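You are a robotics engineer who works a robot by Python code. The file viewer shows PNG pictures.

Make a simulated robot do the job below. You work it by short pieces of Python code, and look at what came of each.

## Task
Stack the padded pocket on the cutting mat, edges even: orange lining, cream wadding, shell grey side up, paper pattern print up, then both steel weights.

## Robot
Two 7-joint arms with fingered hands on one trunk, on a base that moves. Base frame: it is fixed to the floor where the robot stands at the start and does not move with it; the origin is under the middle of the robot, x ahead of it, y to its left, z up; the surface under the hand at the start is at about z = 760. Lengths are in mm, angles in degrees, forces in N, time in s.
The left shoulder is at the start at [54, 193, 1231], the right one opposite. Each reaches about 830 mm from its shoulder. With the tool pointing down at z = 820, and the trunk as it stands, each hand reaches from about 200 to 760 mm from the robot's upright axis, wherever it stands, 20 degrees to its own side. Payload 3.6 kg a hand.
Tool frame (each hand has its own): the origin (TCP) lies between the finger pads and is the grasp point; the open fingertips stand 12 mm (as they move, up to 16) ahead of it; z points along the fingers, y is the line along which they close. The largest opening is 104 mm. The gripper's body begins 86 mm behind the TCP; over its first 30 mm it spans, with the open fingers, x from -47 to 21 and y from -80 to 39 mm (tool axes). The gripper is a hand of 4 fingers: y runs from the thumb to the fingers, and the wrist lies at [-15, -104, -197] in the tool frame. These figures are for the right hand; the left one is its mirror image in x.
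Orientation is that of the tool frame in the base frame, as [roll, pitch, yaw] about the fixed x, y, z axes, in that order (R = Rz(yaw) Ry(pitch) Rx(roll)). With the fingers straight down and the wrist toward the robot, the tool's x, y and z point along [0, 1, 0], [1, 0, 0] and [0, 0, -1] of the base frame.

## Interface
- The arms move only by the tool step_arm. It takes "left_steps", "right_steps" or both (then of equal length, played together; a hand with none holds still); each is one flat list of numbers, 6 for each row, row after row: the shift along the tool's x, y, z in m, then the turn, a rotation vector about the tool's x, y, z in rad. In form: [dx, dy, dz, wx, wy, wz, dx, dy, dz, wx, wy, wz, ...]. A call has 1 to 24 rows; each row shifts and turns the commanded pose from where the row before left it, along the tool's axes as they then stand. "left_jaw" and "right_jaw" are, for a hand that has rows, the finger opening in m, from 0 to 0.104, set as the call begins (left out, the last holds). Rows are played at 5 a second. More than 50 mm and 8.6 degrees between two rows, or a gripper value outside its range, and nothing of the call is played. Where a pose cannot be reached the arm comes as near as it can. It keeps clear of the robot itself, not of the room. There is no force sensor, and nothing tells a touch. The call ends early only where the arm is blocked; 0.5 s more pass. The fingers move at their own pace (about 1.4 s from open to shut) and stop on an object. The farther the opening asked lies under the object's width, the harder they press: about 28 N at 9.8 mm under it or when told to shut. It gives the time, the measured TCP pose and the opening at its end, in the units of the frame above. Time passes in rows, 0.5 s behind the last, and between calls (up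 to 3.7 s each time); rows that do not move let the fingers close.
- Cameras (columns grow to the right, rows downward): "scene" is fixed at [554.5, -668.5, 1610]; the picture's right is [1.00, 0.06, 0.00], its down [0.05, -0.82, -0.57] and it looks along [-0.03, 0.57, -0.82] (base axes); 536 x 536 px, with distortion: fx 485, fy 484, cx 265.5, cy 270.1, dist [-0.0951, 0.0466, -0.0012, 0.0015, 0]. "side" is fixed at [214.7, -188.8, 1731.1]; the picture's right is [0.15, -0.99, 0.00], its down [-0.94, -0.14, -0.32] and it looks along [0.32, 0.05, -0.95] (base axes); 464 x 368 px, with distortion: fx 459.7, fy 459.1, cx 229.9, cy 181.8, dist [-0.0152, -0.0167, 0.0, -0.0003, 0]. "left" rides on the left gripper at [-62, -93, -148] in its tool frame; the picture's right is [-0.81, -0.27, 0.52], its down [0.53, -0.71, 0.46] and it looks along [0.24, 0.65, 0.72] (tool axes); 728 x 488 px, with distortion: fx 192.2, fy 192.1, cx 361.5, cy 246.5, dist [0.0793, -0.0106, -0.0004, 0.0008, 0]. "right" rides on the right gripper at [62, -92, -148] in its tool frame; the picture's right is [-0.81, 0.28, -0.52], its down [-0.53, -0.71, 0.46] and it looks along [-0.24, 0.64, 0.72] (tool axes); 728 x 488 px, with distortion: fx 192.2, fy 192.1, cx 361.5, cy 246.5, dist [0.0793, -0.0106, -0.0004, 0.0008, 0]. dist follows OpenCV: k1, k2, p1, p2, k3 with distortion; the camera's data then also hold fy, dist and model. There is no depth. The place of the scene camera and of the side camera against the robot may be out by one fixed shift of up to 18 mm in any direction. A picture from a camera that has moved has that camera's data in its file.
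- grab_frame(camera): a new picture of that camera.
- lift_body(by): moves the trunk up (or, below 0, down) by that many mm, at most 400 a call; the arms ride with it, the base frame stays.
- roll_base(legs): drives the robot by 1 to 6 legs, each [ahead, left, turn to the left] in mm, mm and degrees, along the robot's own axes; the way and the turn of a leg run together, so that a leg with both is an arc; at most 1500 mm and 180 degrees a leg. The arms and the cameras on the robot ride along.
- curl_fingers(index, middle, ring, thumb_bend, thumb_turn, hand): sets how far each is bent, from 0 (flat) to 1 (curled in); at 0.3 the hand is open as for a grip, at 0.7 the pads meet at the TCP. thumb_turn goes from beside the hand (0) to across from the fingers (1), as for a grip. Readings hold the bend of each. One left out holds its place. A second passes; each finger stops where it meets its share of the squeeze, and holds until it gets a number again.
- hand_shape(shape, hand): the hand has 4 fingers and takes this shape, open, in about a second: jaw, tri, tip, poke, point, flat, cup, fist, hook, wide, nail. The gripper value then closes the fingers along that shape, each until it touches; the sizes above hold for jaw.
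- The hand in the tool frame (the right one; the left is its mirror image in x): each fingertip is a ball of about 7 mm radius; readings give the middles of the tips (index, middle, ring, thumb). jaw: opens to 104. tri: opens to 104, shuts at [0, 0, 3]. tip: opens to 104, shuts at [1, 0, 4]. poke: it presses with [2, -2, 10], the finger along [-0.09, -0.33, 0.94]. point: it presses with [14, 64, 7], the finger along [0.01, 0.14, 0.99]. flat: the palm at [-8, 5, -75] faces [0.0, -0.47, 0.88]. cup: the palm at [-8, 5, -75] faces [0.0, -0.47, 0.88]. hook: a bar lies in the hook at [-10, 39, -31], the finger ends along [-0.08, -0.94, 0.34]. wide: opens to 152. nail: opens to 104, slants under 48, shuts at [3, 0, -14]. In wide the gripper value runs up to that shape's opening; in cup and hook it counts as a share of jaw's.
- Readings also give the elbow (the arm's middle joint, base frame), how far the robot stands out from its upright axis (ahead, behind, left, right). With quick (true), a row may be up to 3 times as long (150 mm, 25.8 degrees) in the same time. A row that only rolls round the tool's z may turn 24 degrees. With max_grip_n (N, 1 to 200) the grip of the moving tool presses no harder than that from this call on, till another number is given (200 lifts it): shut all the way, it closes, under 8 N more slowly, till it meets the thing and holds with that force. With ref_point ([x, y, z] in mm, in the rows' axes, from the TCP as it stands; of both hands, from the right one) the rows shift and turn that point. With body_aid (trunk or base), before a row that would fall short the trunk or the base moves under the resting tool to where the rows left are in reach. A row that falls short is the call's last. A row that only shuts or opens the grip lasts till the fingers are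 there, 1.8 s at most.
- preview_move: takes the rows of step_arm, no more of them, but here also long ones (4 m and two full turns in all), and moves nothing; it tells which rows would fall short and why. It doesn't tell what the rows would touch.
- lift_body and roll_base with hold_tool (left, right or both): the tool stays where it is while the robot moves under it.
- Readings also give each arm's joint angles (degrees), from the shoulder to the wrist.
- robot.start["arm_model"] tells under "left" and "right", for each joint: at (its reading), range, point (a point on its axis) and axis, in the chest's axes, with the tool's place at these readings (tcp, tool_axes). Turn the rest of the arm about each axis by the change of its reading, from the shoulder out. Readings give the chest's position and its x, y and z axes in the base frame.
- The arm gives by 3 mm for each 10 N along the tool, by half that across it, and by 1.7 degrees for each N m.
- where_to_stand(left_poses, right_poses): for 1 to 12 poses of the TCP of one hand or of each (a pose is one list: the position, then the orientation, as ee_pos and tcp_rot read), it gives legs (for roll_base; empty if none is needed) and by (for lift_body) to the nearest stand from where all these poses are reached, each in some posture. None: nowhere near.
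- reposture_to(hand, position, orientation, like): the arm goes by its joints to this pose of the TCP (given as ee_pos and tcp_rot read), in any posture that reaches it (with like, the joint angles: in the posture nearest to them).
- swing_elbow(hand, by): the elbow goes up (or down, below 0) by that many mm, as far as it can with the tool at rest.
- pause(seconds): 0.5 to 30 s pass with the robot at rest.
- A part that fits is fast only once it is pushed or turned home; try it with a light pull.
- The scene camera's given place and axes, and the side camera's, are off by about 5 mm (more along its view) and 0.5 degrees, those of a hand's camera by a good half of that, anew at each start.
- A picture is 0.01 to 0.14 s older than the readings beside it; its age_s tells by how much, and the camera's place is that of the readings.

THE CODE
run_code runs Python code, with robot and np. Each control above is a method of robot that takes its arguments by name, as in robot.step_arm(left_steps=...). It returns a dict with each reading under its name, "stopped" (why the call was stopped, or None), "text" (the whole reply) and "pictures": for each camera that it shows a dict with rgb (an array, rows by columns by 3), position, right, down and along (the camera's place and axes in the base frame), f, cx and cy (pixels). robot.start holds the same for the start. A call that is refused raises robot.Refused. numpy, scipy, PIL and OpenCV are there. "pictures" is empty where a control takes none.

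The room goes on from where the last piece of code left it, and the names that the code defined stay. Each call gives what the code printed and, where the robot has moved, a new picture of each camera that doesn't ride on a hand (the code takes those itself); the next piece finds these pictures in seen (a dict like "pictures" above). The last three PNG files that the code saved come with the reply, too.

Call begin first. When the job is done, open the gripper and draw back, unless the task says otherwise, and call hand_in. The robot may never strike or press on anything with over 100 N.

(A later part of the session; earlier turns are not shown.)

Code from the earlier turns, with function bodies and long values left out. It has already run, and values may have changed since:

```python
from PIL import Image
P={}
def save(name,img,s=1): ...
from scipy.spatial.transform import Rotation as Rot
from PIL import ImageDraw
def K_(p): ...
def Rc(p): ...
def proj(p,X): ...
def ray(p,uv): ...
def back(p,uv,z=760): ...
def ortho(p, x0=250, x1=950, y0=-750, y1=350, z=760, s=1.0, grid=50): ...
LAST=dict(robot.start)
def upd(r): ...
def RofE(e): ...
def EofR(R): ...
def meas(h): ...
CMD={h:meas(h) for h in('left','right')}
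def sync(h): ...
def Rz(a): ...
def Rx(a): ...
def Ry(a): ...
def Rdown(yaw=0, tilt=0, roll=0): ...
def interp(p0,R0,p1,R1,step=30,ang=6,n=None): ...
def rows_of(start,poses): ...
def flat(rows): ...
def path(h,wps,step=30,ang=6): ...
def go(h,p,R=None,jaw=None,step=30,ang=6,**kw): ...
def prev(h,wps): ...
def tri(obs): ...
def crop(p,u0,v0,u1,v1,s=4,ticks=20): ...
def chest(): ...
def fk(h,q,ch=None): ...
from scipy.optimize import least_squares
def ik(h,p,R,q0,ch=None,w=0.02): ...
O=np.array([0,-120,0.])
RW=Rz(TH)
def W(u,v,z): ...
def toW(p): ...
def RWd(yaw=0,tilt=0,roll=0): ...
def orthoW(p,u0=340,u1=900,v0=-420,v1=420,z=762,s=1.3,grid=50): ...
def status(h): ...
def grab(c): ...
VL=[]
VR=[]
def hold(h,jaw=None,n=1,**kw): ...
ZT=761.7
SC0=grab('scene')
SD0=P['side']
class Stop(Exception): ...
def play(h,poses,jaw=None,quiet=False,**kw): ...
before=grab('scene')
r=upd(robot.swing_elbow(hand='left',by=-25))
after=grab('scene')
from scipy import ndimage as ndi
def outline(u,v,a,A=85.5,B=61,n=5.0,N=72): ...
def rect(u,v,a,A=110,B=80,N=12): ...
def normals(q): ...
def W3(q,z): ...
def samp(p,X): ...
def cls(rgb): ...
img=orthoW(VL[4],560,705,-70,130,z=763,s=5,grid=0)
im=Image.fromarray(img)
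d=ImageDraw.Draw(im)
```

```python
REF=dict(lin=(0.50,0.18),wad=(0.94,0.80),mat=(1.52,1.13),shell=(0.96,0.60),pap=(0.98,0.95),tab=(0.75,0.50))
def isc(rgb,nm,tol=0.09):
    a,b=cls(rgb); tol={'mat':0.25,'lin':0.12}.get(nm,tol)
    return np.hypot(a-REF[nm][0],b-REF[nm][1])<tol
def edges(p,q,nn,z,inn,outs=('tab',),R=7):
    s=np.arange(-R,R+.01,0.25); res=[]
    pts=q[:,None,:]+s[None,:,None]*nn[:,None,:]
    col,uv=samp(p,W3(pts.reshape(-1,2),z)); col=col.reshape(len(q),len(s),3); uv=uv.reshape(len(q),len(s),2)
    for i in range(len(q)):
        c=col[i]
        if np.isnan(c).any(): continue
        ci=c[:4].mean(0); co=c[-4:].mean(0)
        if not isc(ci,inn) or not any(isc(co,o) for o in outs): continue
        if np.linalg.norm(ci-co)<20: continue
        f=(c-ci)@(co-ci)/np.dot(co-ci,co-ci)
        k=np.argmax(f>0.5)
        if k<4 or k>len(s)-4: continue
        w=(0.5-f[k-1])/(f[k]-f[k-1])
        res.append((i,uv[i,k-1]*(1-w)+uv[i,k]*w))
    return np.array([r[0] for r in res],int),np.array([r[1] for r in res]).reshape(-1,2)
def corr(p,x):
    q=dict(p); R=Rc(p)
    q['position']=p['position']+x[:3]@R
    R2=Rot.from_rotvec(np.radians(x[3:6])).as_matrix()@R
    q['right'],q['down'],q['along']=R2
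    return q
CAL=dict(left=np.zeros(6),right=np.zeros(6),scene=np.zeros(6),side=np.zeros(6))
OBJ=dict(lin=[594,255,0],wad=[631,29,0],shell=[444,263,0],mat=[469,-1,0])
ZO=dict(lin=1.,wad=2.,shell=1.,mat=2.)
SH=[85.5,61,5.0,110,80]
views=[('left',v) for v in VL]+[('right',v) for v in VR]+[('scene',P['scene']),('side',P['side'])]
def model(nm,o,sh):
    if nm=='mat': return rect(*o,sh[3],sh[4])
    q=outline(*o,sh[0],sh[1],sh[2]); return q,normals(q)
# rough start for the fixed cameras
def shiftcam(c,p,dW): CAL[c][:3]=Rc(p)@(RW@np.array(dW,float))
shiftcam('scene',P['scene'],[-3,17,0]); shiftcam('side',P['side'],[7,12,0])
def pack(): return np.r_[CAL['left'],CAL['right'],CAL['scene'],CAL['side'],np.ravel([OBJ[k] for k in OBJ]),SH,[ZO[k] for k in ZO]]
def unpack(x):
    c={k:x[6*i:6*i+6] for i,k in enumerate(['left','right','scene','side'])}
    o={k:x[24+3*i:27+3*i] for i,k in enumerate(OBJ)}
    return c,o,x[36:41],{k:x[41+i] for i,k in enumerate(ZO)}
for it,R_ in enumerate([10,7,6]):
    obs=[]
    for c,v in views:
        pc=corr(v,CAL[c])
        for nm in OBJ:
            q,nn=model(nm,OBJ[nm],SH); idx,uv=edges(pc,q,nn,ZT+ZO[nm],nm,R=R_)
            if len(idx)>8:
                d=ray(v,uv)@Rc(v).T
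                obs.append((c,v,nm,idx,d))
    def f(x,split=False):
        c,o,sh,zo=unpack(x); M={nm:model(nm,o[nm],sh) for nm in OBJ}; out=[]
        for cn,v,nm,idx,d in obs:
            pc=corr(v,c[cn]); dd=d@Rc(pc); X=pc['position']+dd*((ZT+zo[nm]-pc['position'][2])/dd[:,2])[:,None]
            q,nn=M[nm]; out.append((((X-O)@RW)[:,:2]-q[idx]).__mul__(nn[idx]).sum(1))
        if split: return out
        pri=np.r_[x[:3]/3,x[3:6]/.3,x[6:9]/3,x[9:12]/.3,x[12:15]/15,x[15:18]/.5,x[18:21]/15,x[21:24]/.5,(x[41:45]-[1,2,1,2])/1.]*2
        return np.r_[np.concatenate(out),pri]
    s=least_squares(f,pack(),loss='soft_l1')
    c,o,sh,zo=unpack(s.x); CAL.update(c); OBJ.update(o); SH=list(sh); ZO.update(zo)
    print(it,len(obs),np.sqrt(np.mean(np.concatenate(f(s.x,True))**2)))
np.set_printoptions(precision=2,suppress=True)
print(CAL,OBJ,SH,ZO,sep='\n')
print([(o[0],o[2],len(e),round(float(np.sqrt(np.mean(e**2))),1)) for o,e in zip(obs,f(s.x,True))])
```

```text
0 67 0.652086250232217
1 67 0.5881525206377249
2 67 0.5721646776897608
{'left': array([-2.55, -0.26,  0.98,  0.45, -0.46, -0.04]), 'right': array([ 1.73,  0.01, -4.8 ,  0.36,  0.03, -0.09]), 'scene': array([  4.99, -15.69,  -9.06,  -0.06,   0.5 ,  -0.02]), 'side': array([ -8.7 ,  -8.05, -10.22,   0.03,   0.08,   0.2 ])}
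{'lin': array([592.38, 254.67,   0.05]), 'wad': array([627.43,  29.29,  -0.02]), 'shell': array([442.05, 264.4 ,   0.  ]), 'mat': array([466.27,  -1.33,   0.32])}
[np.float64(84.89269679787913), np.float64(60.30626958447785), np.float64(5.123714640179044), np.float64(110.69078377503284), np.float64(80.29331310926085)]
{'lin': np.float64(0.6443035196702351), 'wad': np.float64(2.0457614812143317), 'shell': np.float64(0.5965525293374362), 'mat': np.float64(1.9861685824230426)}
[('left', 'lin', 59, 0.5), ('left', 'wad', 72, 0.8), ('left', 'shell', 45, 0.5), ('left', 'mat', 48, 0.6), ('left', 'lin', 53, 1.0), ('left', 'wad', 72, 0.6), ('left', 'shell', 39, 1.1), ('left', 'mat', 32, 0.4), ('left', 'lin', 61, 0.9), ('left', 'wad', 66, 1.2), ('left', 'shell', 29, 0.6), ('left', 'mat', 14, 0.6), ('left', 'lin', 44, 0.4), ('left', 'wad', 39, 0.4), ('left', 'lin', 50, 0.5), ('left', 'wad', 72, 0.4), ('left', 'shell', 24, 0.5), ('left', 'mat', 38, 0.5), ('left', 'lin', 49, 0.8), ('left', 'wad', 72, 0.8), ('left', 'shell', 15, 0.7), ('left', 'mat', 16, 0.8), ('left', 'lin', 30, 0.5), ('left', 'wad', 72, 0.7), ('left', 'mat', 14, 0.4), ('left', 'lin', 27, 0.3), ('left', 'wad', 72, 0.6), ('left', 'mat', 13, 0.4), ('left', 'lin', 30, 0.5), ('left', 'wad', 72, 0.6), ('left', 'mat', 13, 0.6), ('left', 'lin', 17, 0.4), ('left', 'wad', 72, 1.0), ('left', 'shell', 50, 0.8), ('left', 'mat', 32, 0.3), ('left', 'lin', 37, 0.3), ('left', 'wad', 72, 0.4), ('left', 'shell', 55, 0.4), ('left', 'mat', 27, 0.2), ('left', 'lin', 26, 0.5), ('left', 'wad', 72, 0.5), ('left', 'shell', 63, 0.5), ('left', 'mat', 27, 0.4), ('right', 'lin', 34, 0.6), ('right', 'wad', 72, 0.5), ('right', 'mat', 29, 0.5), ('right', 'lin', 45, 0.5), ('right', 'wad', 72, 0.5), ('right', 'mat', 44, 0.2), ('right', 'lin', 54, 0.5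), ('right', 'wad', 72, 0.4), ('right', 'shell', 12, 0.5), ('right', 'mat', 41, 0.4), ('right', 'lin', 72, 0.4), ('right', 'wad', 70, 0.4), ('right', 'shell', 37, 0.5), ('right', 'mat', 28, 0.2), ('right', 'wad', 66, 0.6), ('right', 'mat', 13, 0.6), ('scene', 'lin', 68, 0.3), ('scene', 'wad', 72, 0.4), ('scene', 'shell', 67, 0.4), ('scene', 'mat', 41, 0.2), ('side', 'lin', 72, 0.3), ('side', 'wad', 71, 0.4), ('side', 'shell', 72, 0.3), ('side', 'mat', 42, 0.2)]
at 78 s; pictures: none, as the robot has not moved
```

```python
def cam(c):
    p=grab(c); q=corr(p,CAL[c]); return q
def elb(h='left'): return toW(LAST[h+'_elbow'])
def guard(lim=272):
    for _ in range(3):
        if elb()[1]>lim:
            r=upd(robot.swing_elbow(hand='left',by=-15))
            if r['stopped']: raise Stop(r['stopped'])
def goL(p,R=None,jaw=None,step=25,ang=5,chunk=2,quiet=False,**kw):
    ps=path('left',[(p,R)],step,ang)
    for i in range(0,len(ps),chunk):
        guard(); play('left',ps[i:i+chunk],jaw,quiet=True,**kw)
    if not quiet: status('left')
def tips(h):
    p,R=meas(h); return toW(np.array(LAST[h+'_fingertips'])@R.T+p)
def wait(s=0.5): upd(robot.pause(seconds=s))
go('right',W(540,-60,880),RWd(45))
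goL(W(562,254.7,830),RWd(),jaw=30)
goL(W(562,254.7,782),step=15)
wait(); print(tips('left'))
a=cam('left'); b=cam('right')
save('a.png',crop(a,260,170,560,440,3)); save('b.png',b['rgb'],1.5)
```

```text
right W [538.8 -62.3 878.2] err [-1.2 -2.3 -1.8] aerr [-0.2 -0.1 -0.4] open 103.7 elbowW [ 246. -300. 1007.] q [ 57.  24. -37.  94.  45. -71.  -7.] t 79.6
left W [561.  256.3 830.2] err [-1.   1.6  0.2] aerr [ 0.2 -0.1 -0. ] open 28.9 elbowW [182. 235. 948.] q [ 41.   7.   6.  92.   9. -75.  -6.] t 82.9
left W [559.7 253.7 782.4] err [-2.3 -1.   0.4] aerr [ 0.2 -0.2 -0. ] open 28.9 elbowW [167. 256. 947.] q [ 38.  12.   0.  85.  12. -65.  -1.] t 84.4
[[580.25 244.61 778.04]
 [581.64 262.81 779.11]
 [552.73 279.1  839.16]
 [536.94 253.9  780.12]]
at 85 s; pictures: scene, side, a.png, b.png
```

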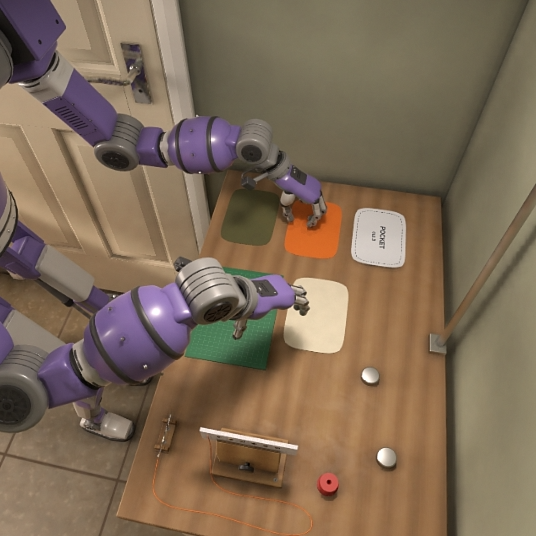

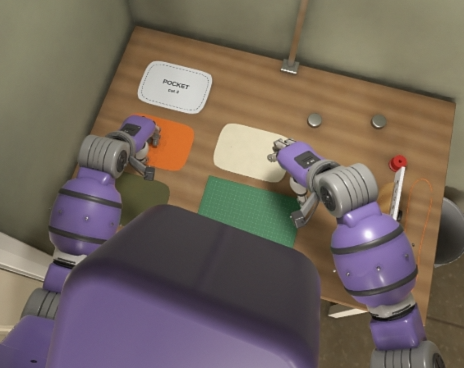

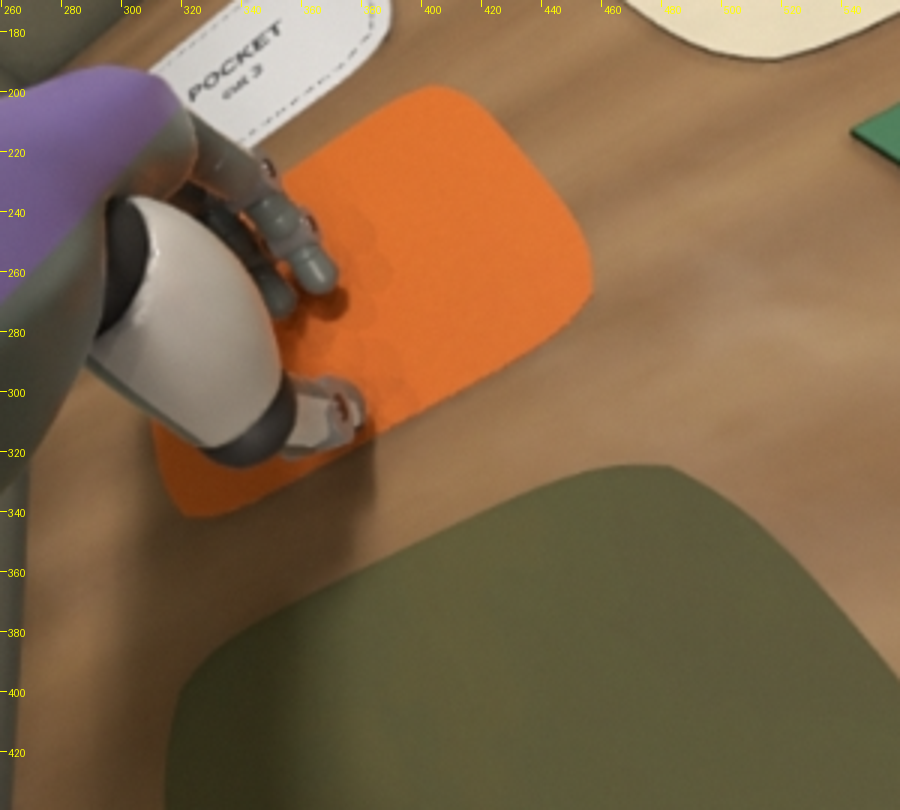

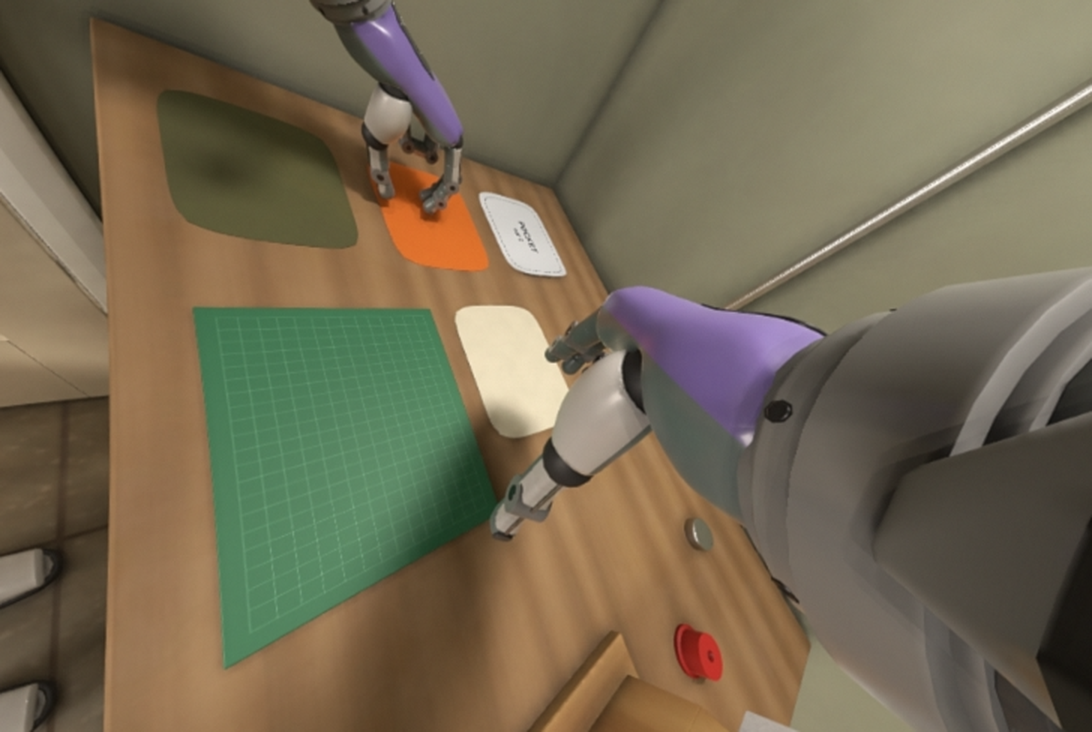

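```python
go('left',W(563,254.7,771),RWd(0,1.5),step=5); print(tips('left'))
ims=[];imr=[]
def shot():
    ims.append(crop(cam('left'),300,190,470,350,2,0)); imr.append(crop(cam('right'),225,80,345,195,3,0)[:320,:340])
shot()
for o in[20,10,0]:
    hold('left',o,3,max_grip_n=10); status('left'); print(tips('left')[[0,1,3]].ravel()); shot()
save('a.png',np.vstack([np.hstack(ims),np.hstack(imr)]))
```

```text
left W [562.  255.1 773.1] err [-1.   0.4  2.1] aerr [-0.1  0.2 -0. ] open 28.9 elbowW [165. 260. 946.] q [ 38.  12.   0.  84.  12. -62.  -2.] t 85.9
[[582.7  245.78 768.98]
 [584.08 263.99 769.98]
 [554.02 280.59 829.39]
 [539.36 255.09 770.19]]
left W [562.  255.  772.9] err [-1.   0.3  1.9] aerr [-0.1  0.1 -0. ] open 19.1 elbowW [164. 256. 948.] q [ 38.  12.   0.  84.  12. -62.  -2.] t 87.4
[579.3  247.39 769.43 578.5  264.29 769.49 545.2  255.69 769.09]
left W [562.  255.  772.8] err [-1.   0.3  1.8] aerr [-0.1  0.1 -0. ] open 10.3 elbowW [164. 256. 948.] q [ 38.  12.   0.  84.  12. -62.  -2.] t 88.7
[573.72 245.59 768.5  573.52 263.99 768.76 551.49 254.99 769.54]
left W [560.7 253.9 772.8] err [-2.3 -0.8  1.8] aerr [-0.1  0.1 -0. ] open 0.0 elbowW [164. 256. 948.] q [ 38.  12.   0.  84.  12. -62.  -2.] t 89.9
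[562.74 244.42 768.46 562.07 263.12 767.21 554.65 253.42 767.85]
at 90 s; pictures: scene, side, a.png
```

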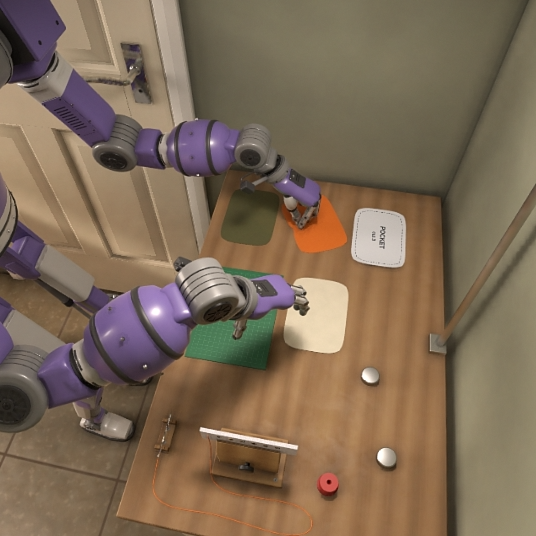

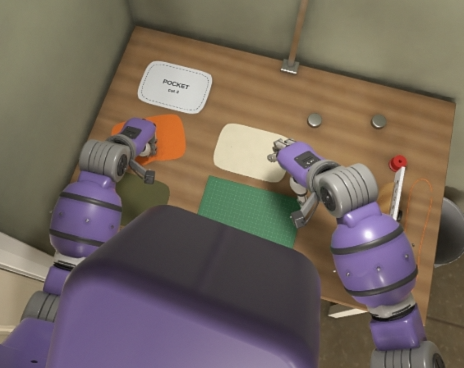

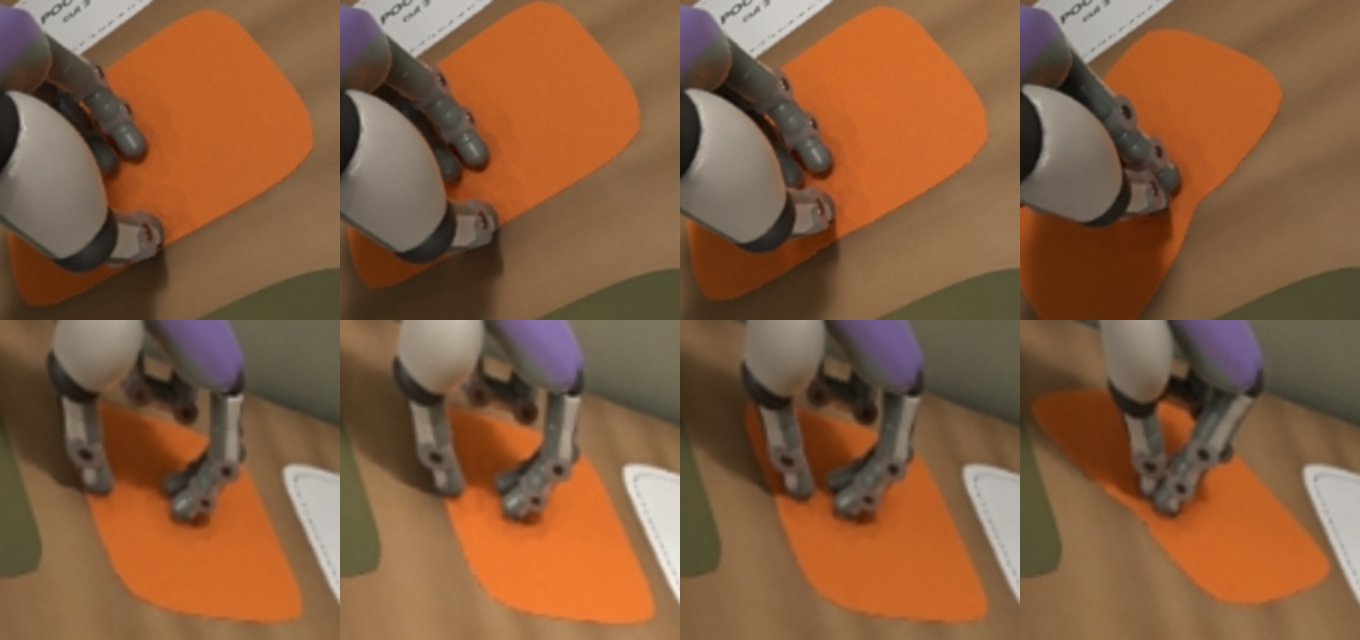

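```python
a0=cam('left'); b0=cam('right')
go('left',W(563,254.7,795),step=6); wait()
a=cam('left'); b=cam('right')
save('a.png',np.vstack([np.hstack([crop(a0,280,170,480,400,3,0),crop(a,280,170,480,400,3,0)]),np.hstack([crop(b0,215,80,365,210,4,0),crop(b,215,80,365,210,4,0)])]))
save('b.png',np.hstack([orthoW(x,490,700,140,380,s=2.5) for x in(a0,b0)]))
```

```text
left W [563.  254.2 795.7] err [ 0.  -0.5  0.7] aerr [-0.1  0.1 -0. ] open 0.0 elbowW [169. 258. 948.] q [ 38.  12.   1.  88.  12. -66.  -1.] t 91.6
at 93 s; pictures: scene, side, a.png, b.png
```

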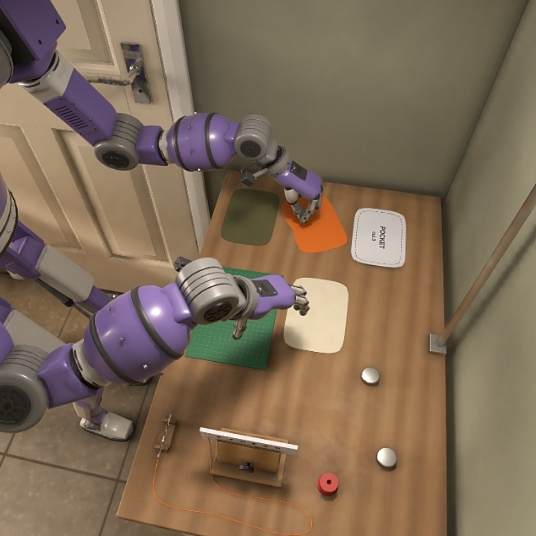

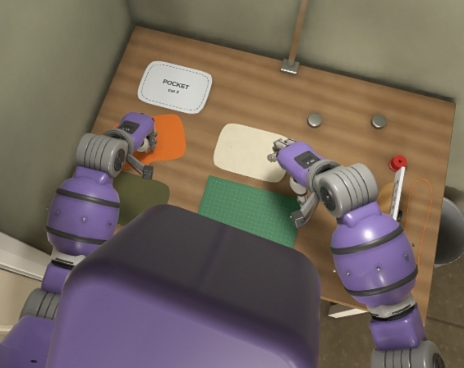

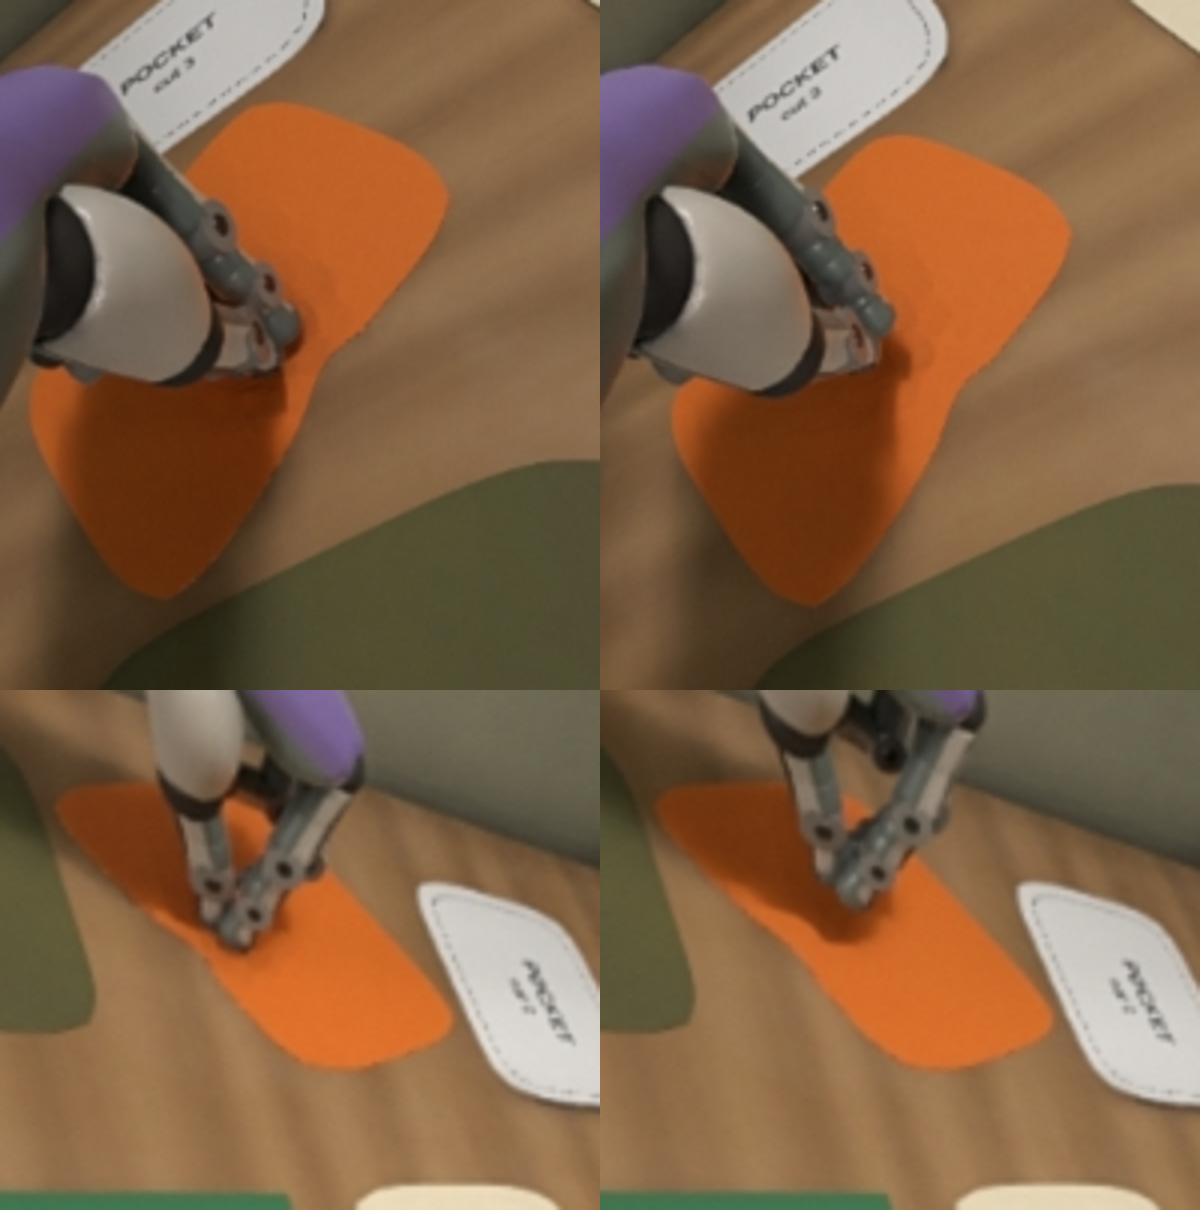

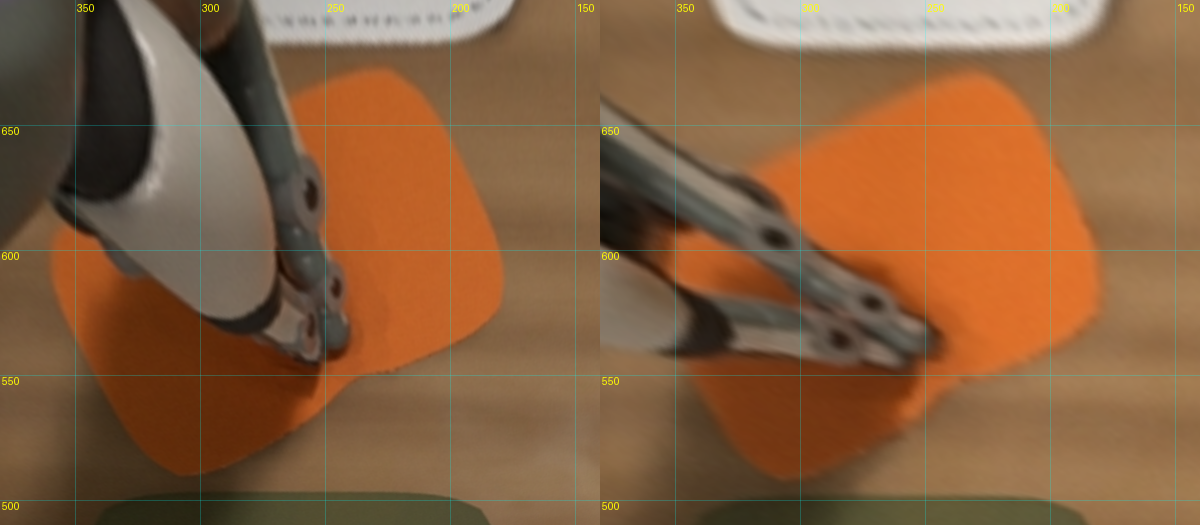

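```python
goL(W(563,254.7,830),jaw=40)
goL(W(600,310,815),RWd(10,15)); wait()
a=cam('left'); b=cam('right'); s_=cam('scene')
save('a.png',crop(a,300,150,620,440,3))
save('b.png',np.hstack([orthoW(x,490,700,140,380,s=2.5) for x in(a,b)]))
```

```text
left W [563.  253.9 829.5] err [-0.  -0.8 -0.5] aerr [-0.1  0.1 -0. ] open 31.6 elbowW [174. 262. 951.] q [ 40.  13.   1.  92.  13. -72.  -0.] t 96.0
left W [599.7 309.5 815.3] err [-0.3 -0.5  0.3] aerr [-0.2  0.4 -0.1] open 38.6 elbowW [161. 260. 945.] q [ 38.  12.   6.  86.   7. -51.   4.] t 97.8
at 98 s; pictures: scene, side, a.png, b.png
```

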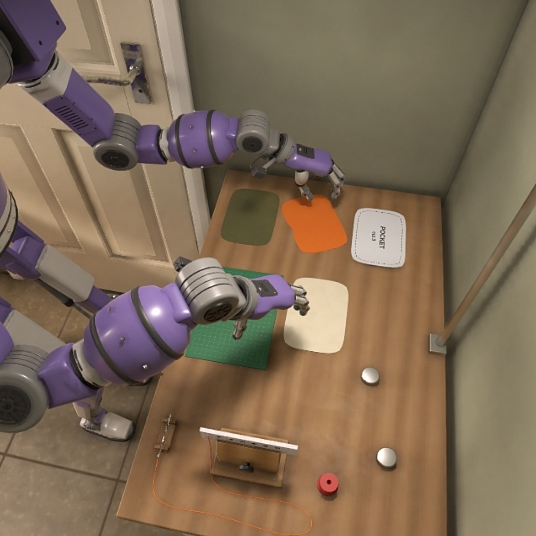

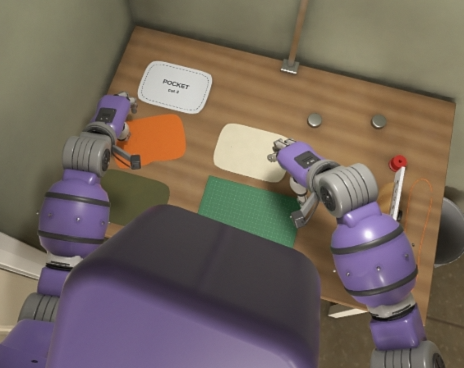

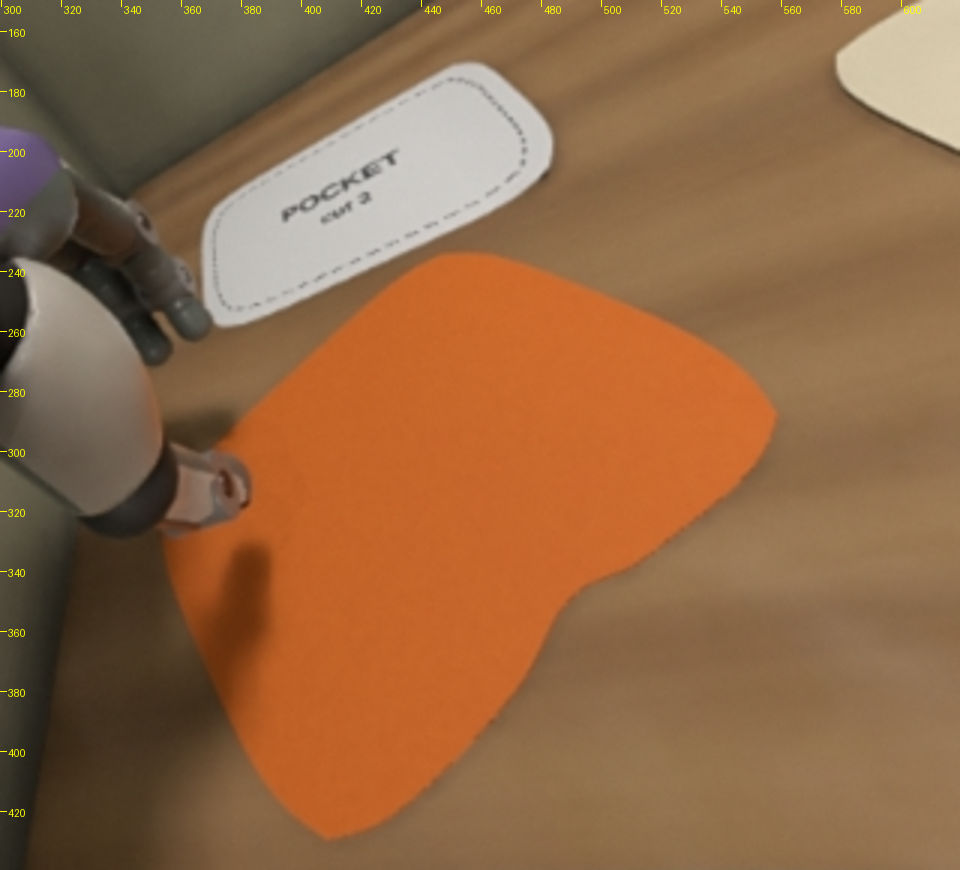

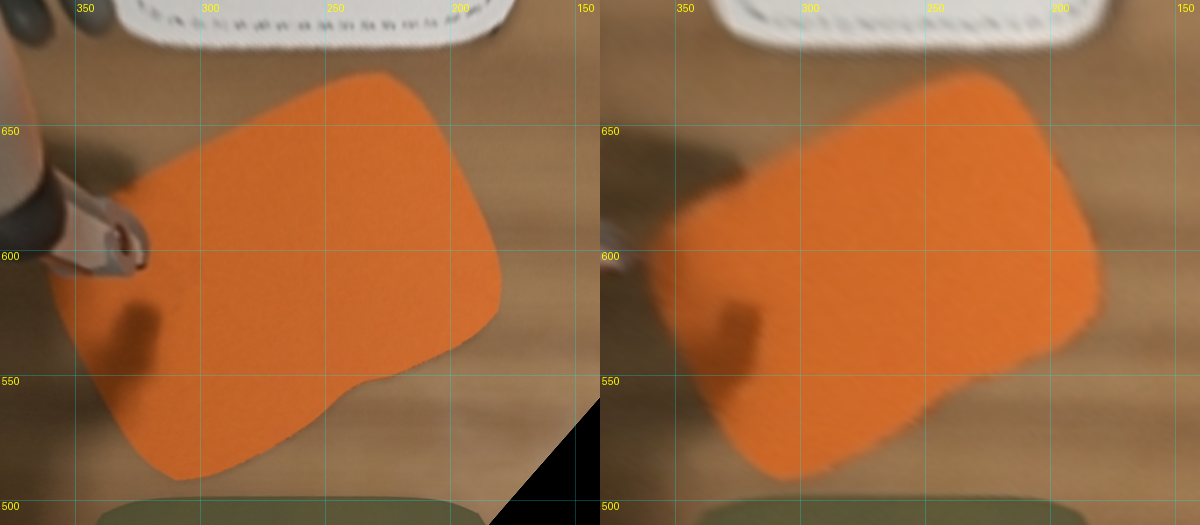

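```python
def fit(ps,nm,o0,z,outs=('tab',),Rs=(12,6,4),verbose=True):
    o=np.array(o0,float)
    for R_ in Rs:
        q,nn=model(nm,o,SH); X=[];I=[]
        for p in ps:
            idx,uv=edges(p,q,nn,z,nm,outs,R_)
            if len(idx): X.append(toW(back(p,uv,z))[:,:2]); I.append(idx)
        X=np.vstack(X); I=np.concatenate(I)
        def f(x):
            q,nn=model(nm,x,SH); return ((X-q[I])*nn[I]).sum(1)
        s=least_squares(f,o,loss='soft_l1'); o=s.x
    e=f(o)
    if verbose: print(nm,o.round(1),'n',len(e),'rms',np.sqrt(np.mean(e**2)).round(2),'max',np.abs(e).max().round(1))
    return o
def over(p,os_,u0,u1,v0,v1,z=762.5,s=3,grid=0):
    im=Image.fromarray(orthoW(p,u0,u1,v0,v1,z=z,s=s,grid=grid)); d=ImageDraw.Draw(im)
    for o in os_:
        for u,v in outline(*o,*SH[:3]): d.ellipse([(v1-v)*s-1,(u1-u)*s-1,(v1-v)*s+1,(u1-u)*s+1],fill=(0,0,255))
    return np.array(im)
sd=cam('side')
o=fit([a,b,s_],'lin',[590,268,25],762.4)
save('a.png',np.vstack([np.hstack([over(x,[o],490,690,160,380) for x in(a,b)]),np.hstack([over(x,[o],490,690,160,380) for x in(s_,sd)])]))
```

```text
lin [590.  269.4  27.9] n 137 rms 0.93 max 2.8
at 98 s; pictures: a.png
```

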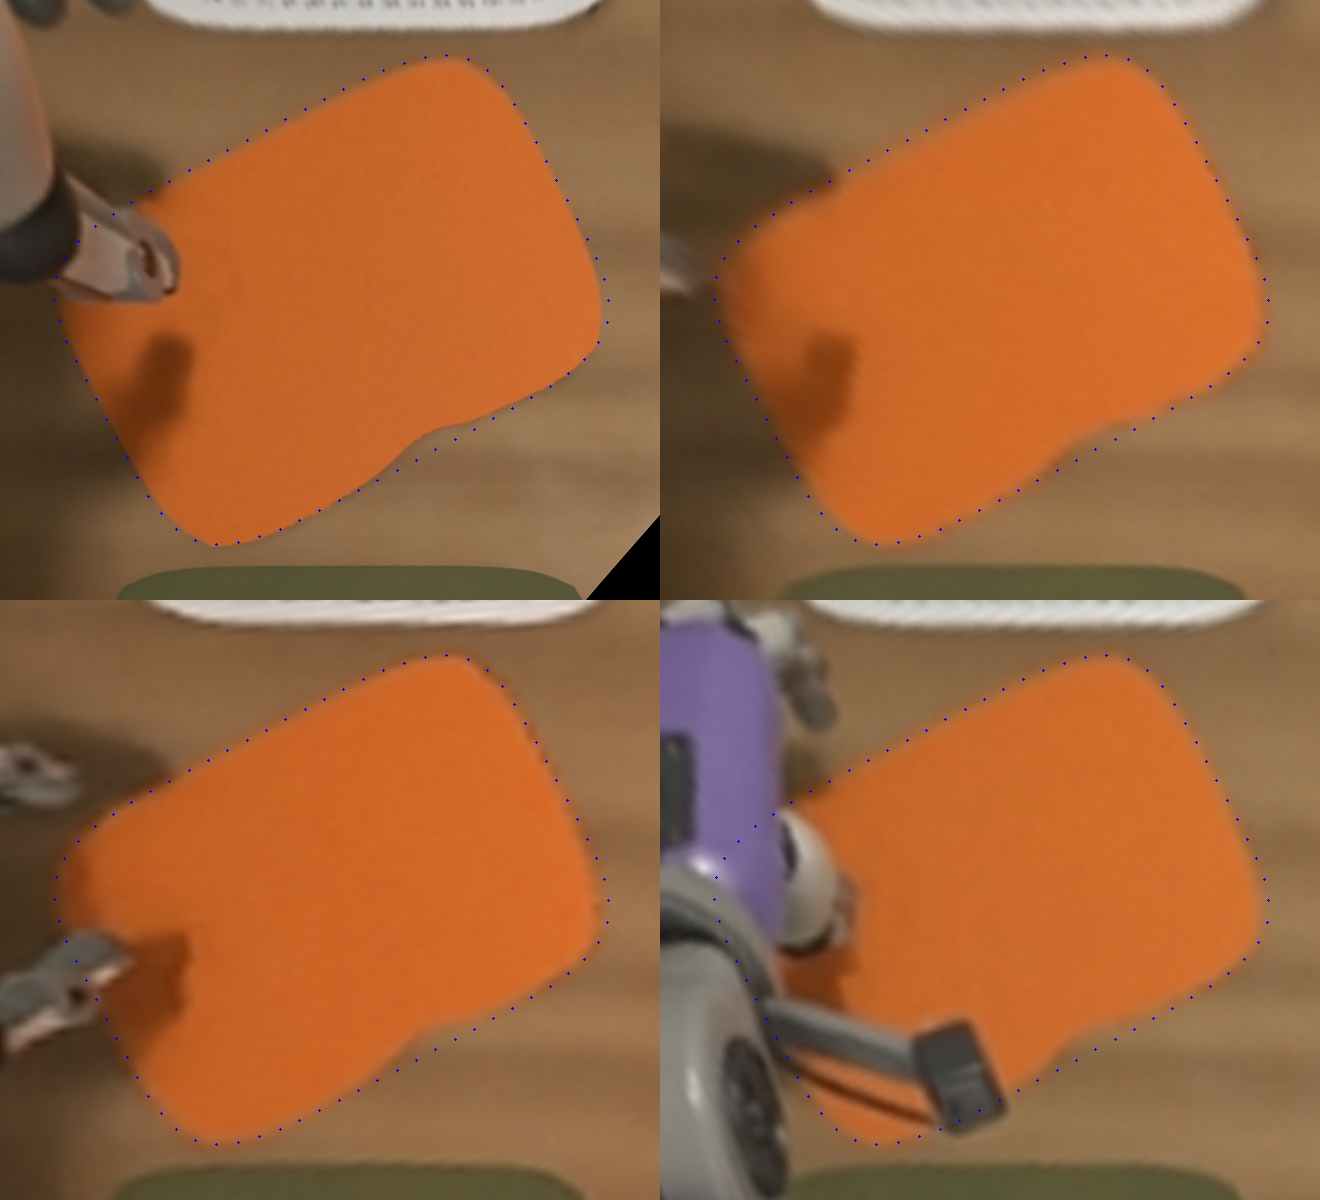

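```python
goL(W(615,300,825),RWd(10,50),jaw=20); wait()
a=cam('left'); print(toW(a['position']))
x=crop(a,340,200,660,480,3)
save('a.png',x)
g=a['rgb'][200:480,340:660,0].astype(float); g=ndi.gaussian_filter(g,1); m=np.median(g[isc(a['rgb'][200:480,340:660].astype(float),'lin')])
save('b.png',np.clip((g-m)*8+128,0,255).astype(np.uint8),3)
```

```text
left W [615.4 298.7 825.7] err [ 0.4 -1.3  0.7] aerr [ 0.2 -0.1 -0.1] open 20.4 elbowW [118. 219. 930.] q [ 29.   4.  10.  77. -10.   2.  13.] t 101.5
[455.55 211.27 853.15]
at 102 s; pictures: scene, side, a.png, b.png
```

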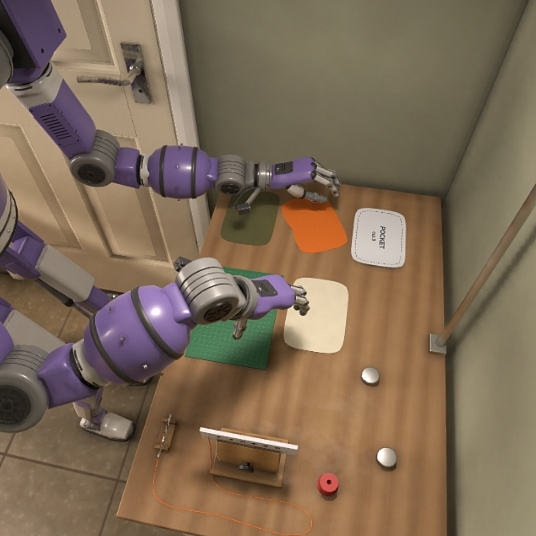

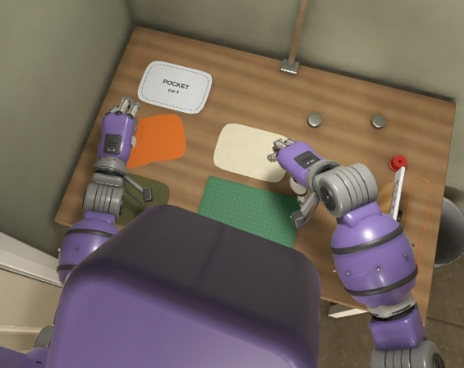

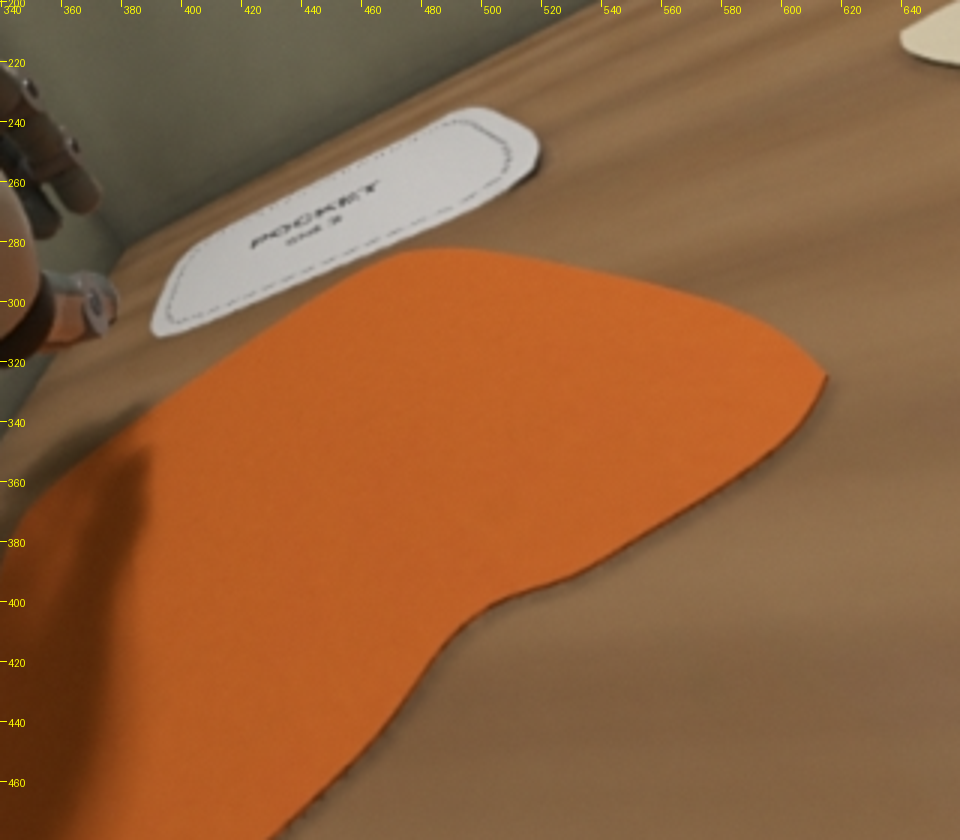

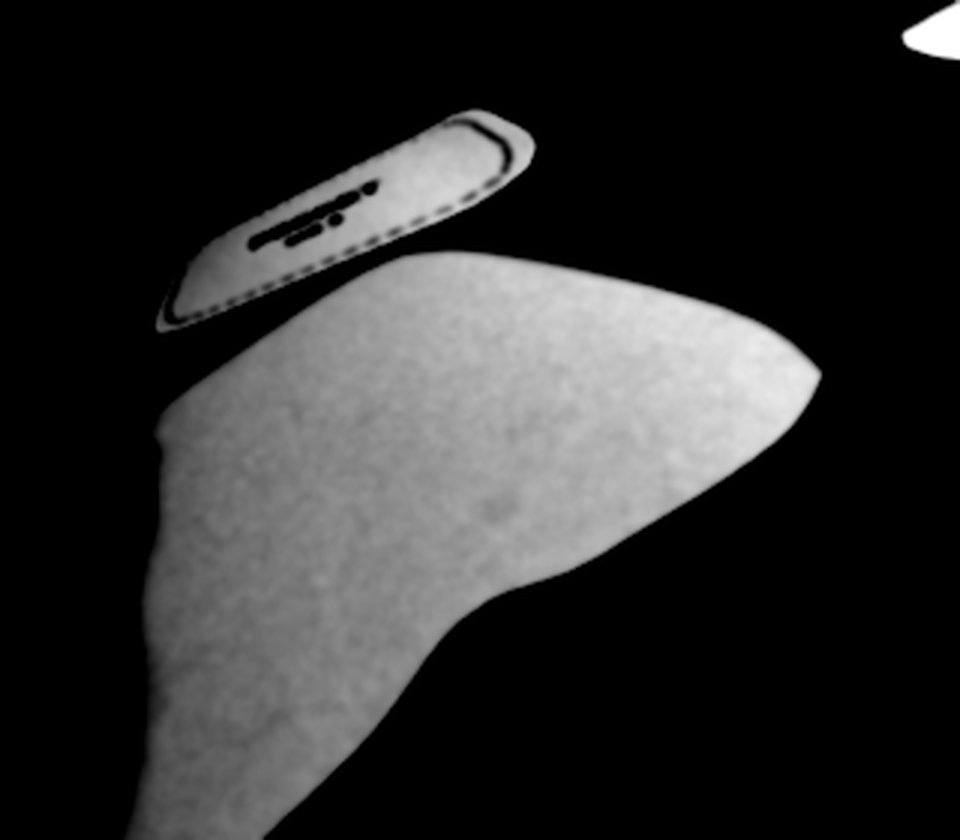

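```python
def loc(o,du,dv):
    return np.array(o[:2])+Rz(o[2])[:2,:2]@[du,dv]
c=loc(o,-6,0); print(c)
Rg=RWd(o[2],1.0)
goL(W(*c,820),Rg,jaw=66)
goL(W(*c,780),step=15); wait(); print(tips('left')[[0,1,3]].ravel())
go('left',W(*c,772),step=4); print(tips('left')[[0,1,3]].ravel())
ims=[];imr=[]
def shot():
    ims.append(crop(cam('left'),300,190,470,370,2,0)); imr.append(crop(cam('right'),225,80,345,195,3,0)[:320,:340])
shot()
for op in[58,50,40]:
    hold('left',op,3,max_grip_n=10); status('left'); print(tips('left')[[0,1,3]].ravel()); shot()
save('a.png',np.vstack([np.hstack(ims),np.hstack(imr)]))
```

```text
[584.66 266.59]
left W [585.2 267.3 819.6] err [ 0.5  0.7 -0.4] aerr [ 0.  -0.  -0.2] open 65.1 elbowW [198. 250. 961.] q [ 45.  11.  -7.  85.  -7. -74.  33.] t 106.7
left W [584.2 268.4 782.4] err [-0.4  1.8  2.4] aerr [ 0.  -0.1 -0.2] open 65.1 elbowW [194. 254. 958.] q [ 44.  12.  -9.  79.  -7. -68.  37.] t 108.0
[622.86 279.65 777.76 615.61 294.48 778.87 547.16 249.5  778.91]
left W [585.2 268.  774.6] err [0.5 1.4 2.6] aerr [ 0.  -0.1 -0.2] open 65.1 elbowW [193. 252. 961.] q [ 44.  12.  -9.  78.  -8. -66.  37.] t 109.3
[624.11 279.3  769.86 616.87 294.13 770.97 548.41 249.15 771.01]
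left W [585.1 268.  774.4] err [0.4 1.4 2.4] aerr [ 0.  -0.1 -0.2] open 57.2 elbowW [193. 252. 961.] q [ 44.  12.  -9.  78.  -8. -66.  37.] t 110.5
[620.58 277.37 771.49 612.69 292.2  770.58 552.3  251.23 770.69]
left W [585.1 268.  774.4] err [0.4 1.4 2.4] aerr [ 0.  -0.1 -0.2] open 48.9 elbowW [193. 252. 961.] q [ 44.  12.  -9.  78.  -8. -66.  37.] t 111.7
[617.18 274.79 771.51 609.95 290.09 771.22 556.65 253.07 770.48]
left W [585.1 268.  774.4] err [0.4 1.4 2.4] aerr [ 0.  -0.1 -0.2] open 40.3 elbowW [193. 252. 961.] q [ 44.  12.  -9.  78.  -8. -66.  37.] t 113.0
[612.79 272.6  771.81 604.74 288.82 771.32 560.64 254.94 770.37]
at 113 s; pictures: scene, side, a.png
```

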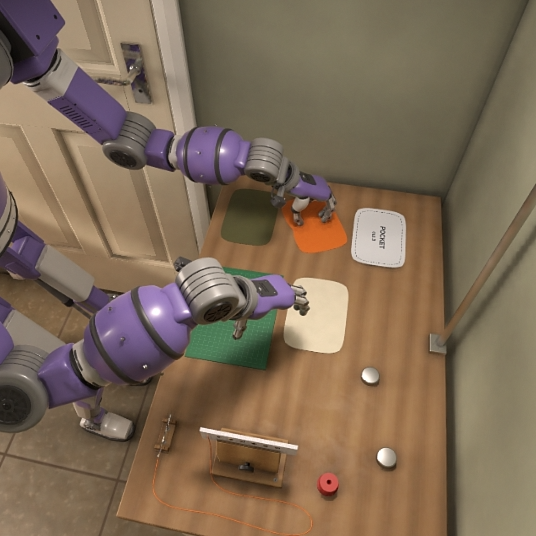

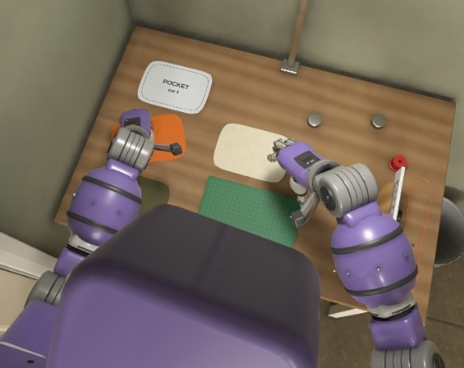

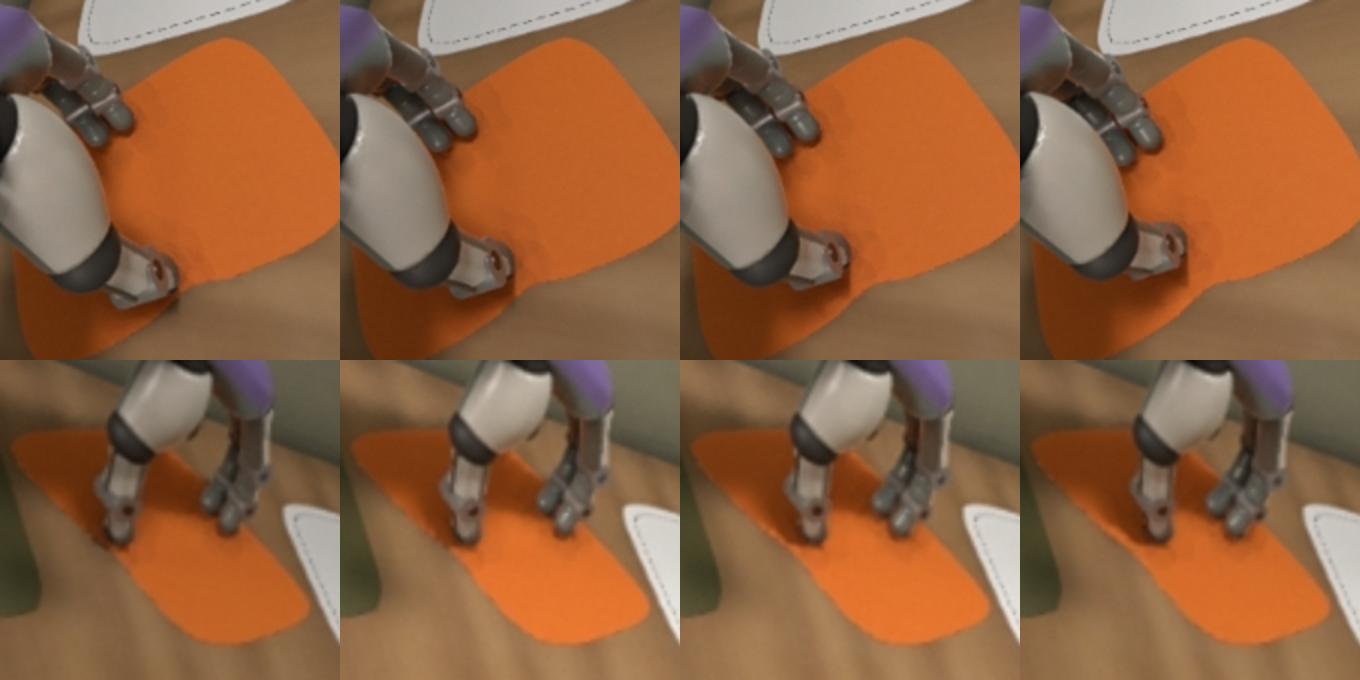

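```python
hold('left',66,3)
c=loc(o,-3,0)
go('left',W(*c,772),quiet=True)
go('left',W(*c,769.5),step=4); print(tips('left')[[0,1,3]].ravel())
ims=[];imr=[]
shot()
for op in[58,50,40]:
    hold('left',op,3,max_grip_n=10); status('left'); print(tips('left')[[0,1,3]].ravel()); shot()
save('a.png',np.vstack([np.hstack(ims),np.hstack(imr)]))
```

```text
left W [587.7 268.5 773.3] err [0.3 0.5 3.8] aerr [ 0.  -0.1 -0.2] open 64.8 elbowW [196. 252. 959.] q [ 44.  12.  -9.  76.  -8. -66.  37.] t 115.4
[627.24 278.68 770.16 619.14 294.08 770.66 551.35 250.02 769.82]
left W [587.7 268.5 773.3] err [0.3 0.5 3.8] aerr [ 0.  -0.  -0.2] open 61.4 elbowW [196. 252. 959.] q [ 44.  12.  -9.  76.  -7. -66.  37.] t 116.7
[624.33 278.62 769.95 615.78 292.55 769.63 550.51 249.92 769.37]
left W [587.8 268.5 773.4] err [0.4 0.5 3.9] aerr [ 0.  -0.  -0.2] open 58.4 elbowW [196. 252. 959.] q [ 44.  12.  -9.  76.  -7. -66.  37.] t 122.3
[623.82 277.42 770.03 615.2  292.77 769.72 554.92 251.18 769.55]
left W [587.4 268.3 773.6] err [0.1 0.3 4.1] aerr [-0.   0.1 -0.2] open 58.2 elbowW [196. 252. 959.] q [ 44.  12.  -9.  76.  -7. -66.  37.] t 127.9
[623.45 277.17 770.17 615.56 291.55 770.26 555.26 250.4  770.32]
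at 129 s; pictures: scene, side, a.png
```

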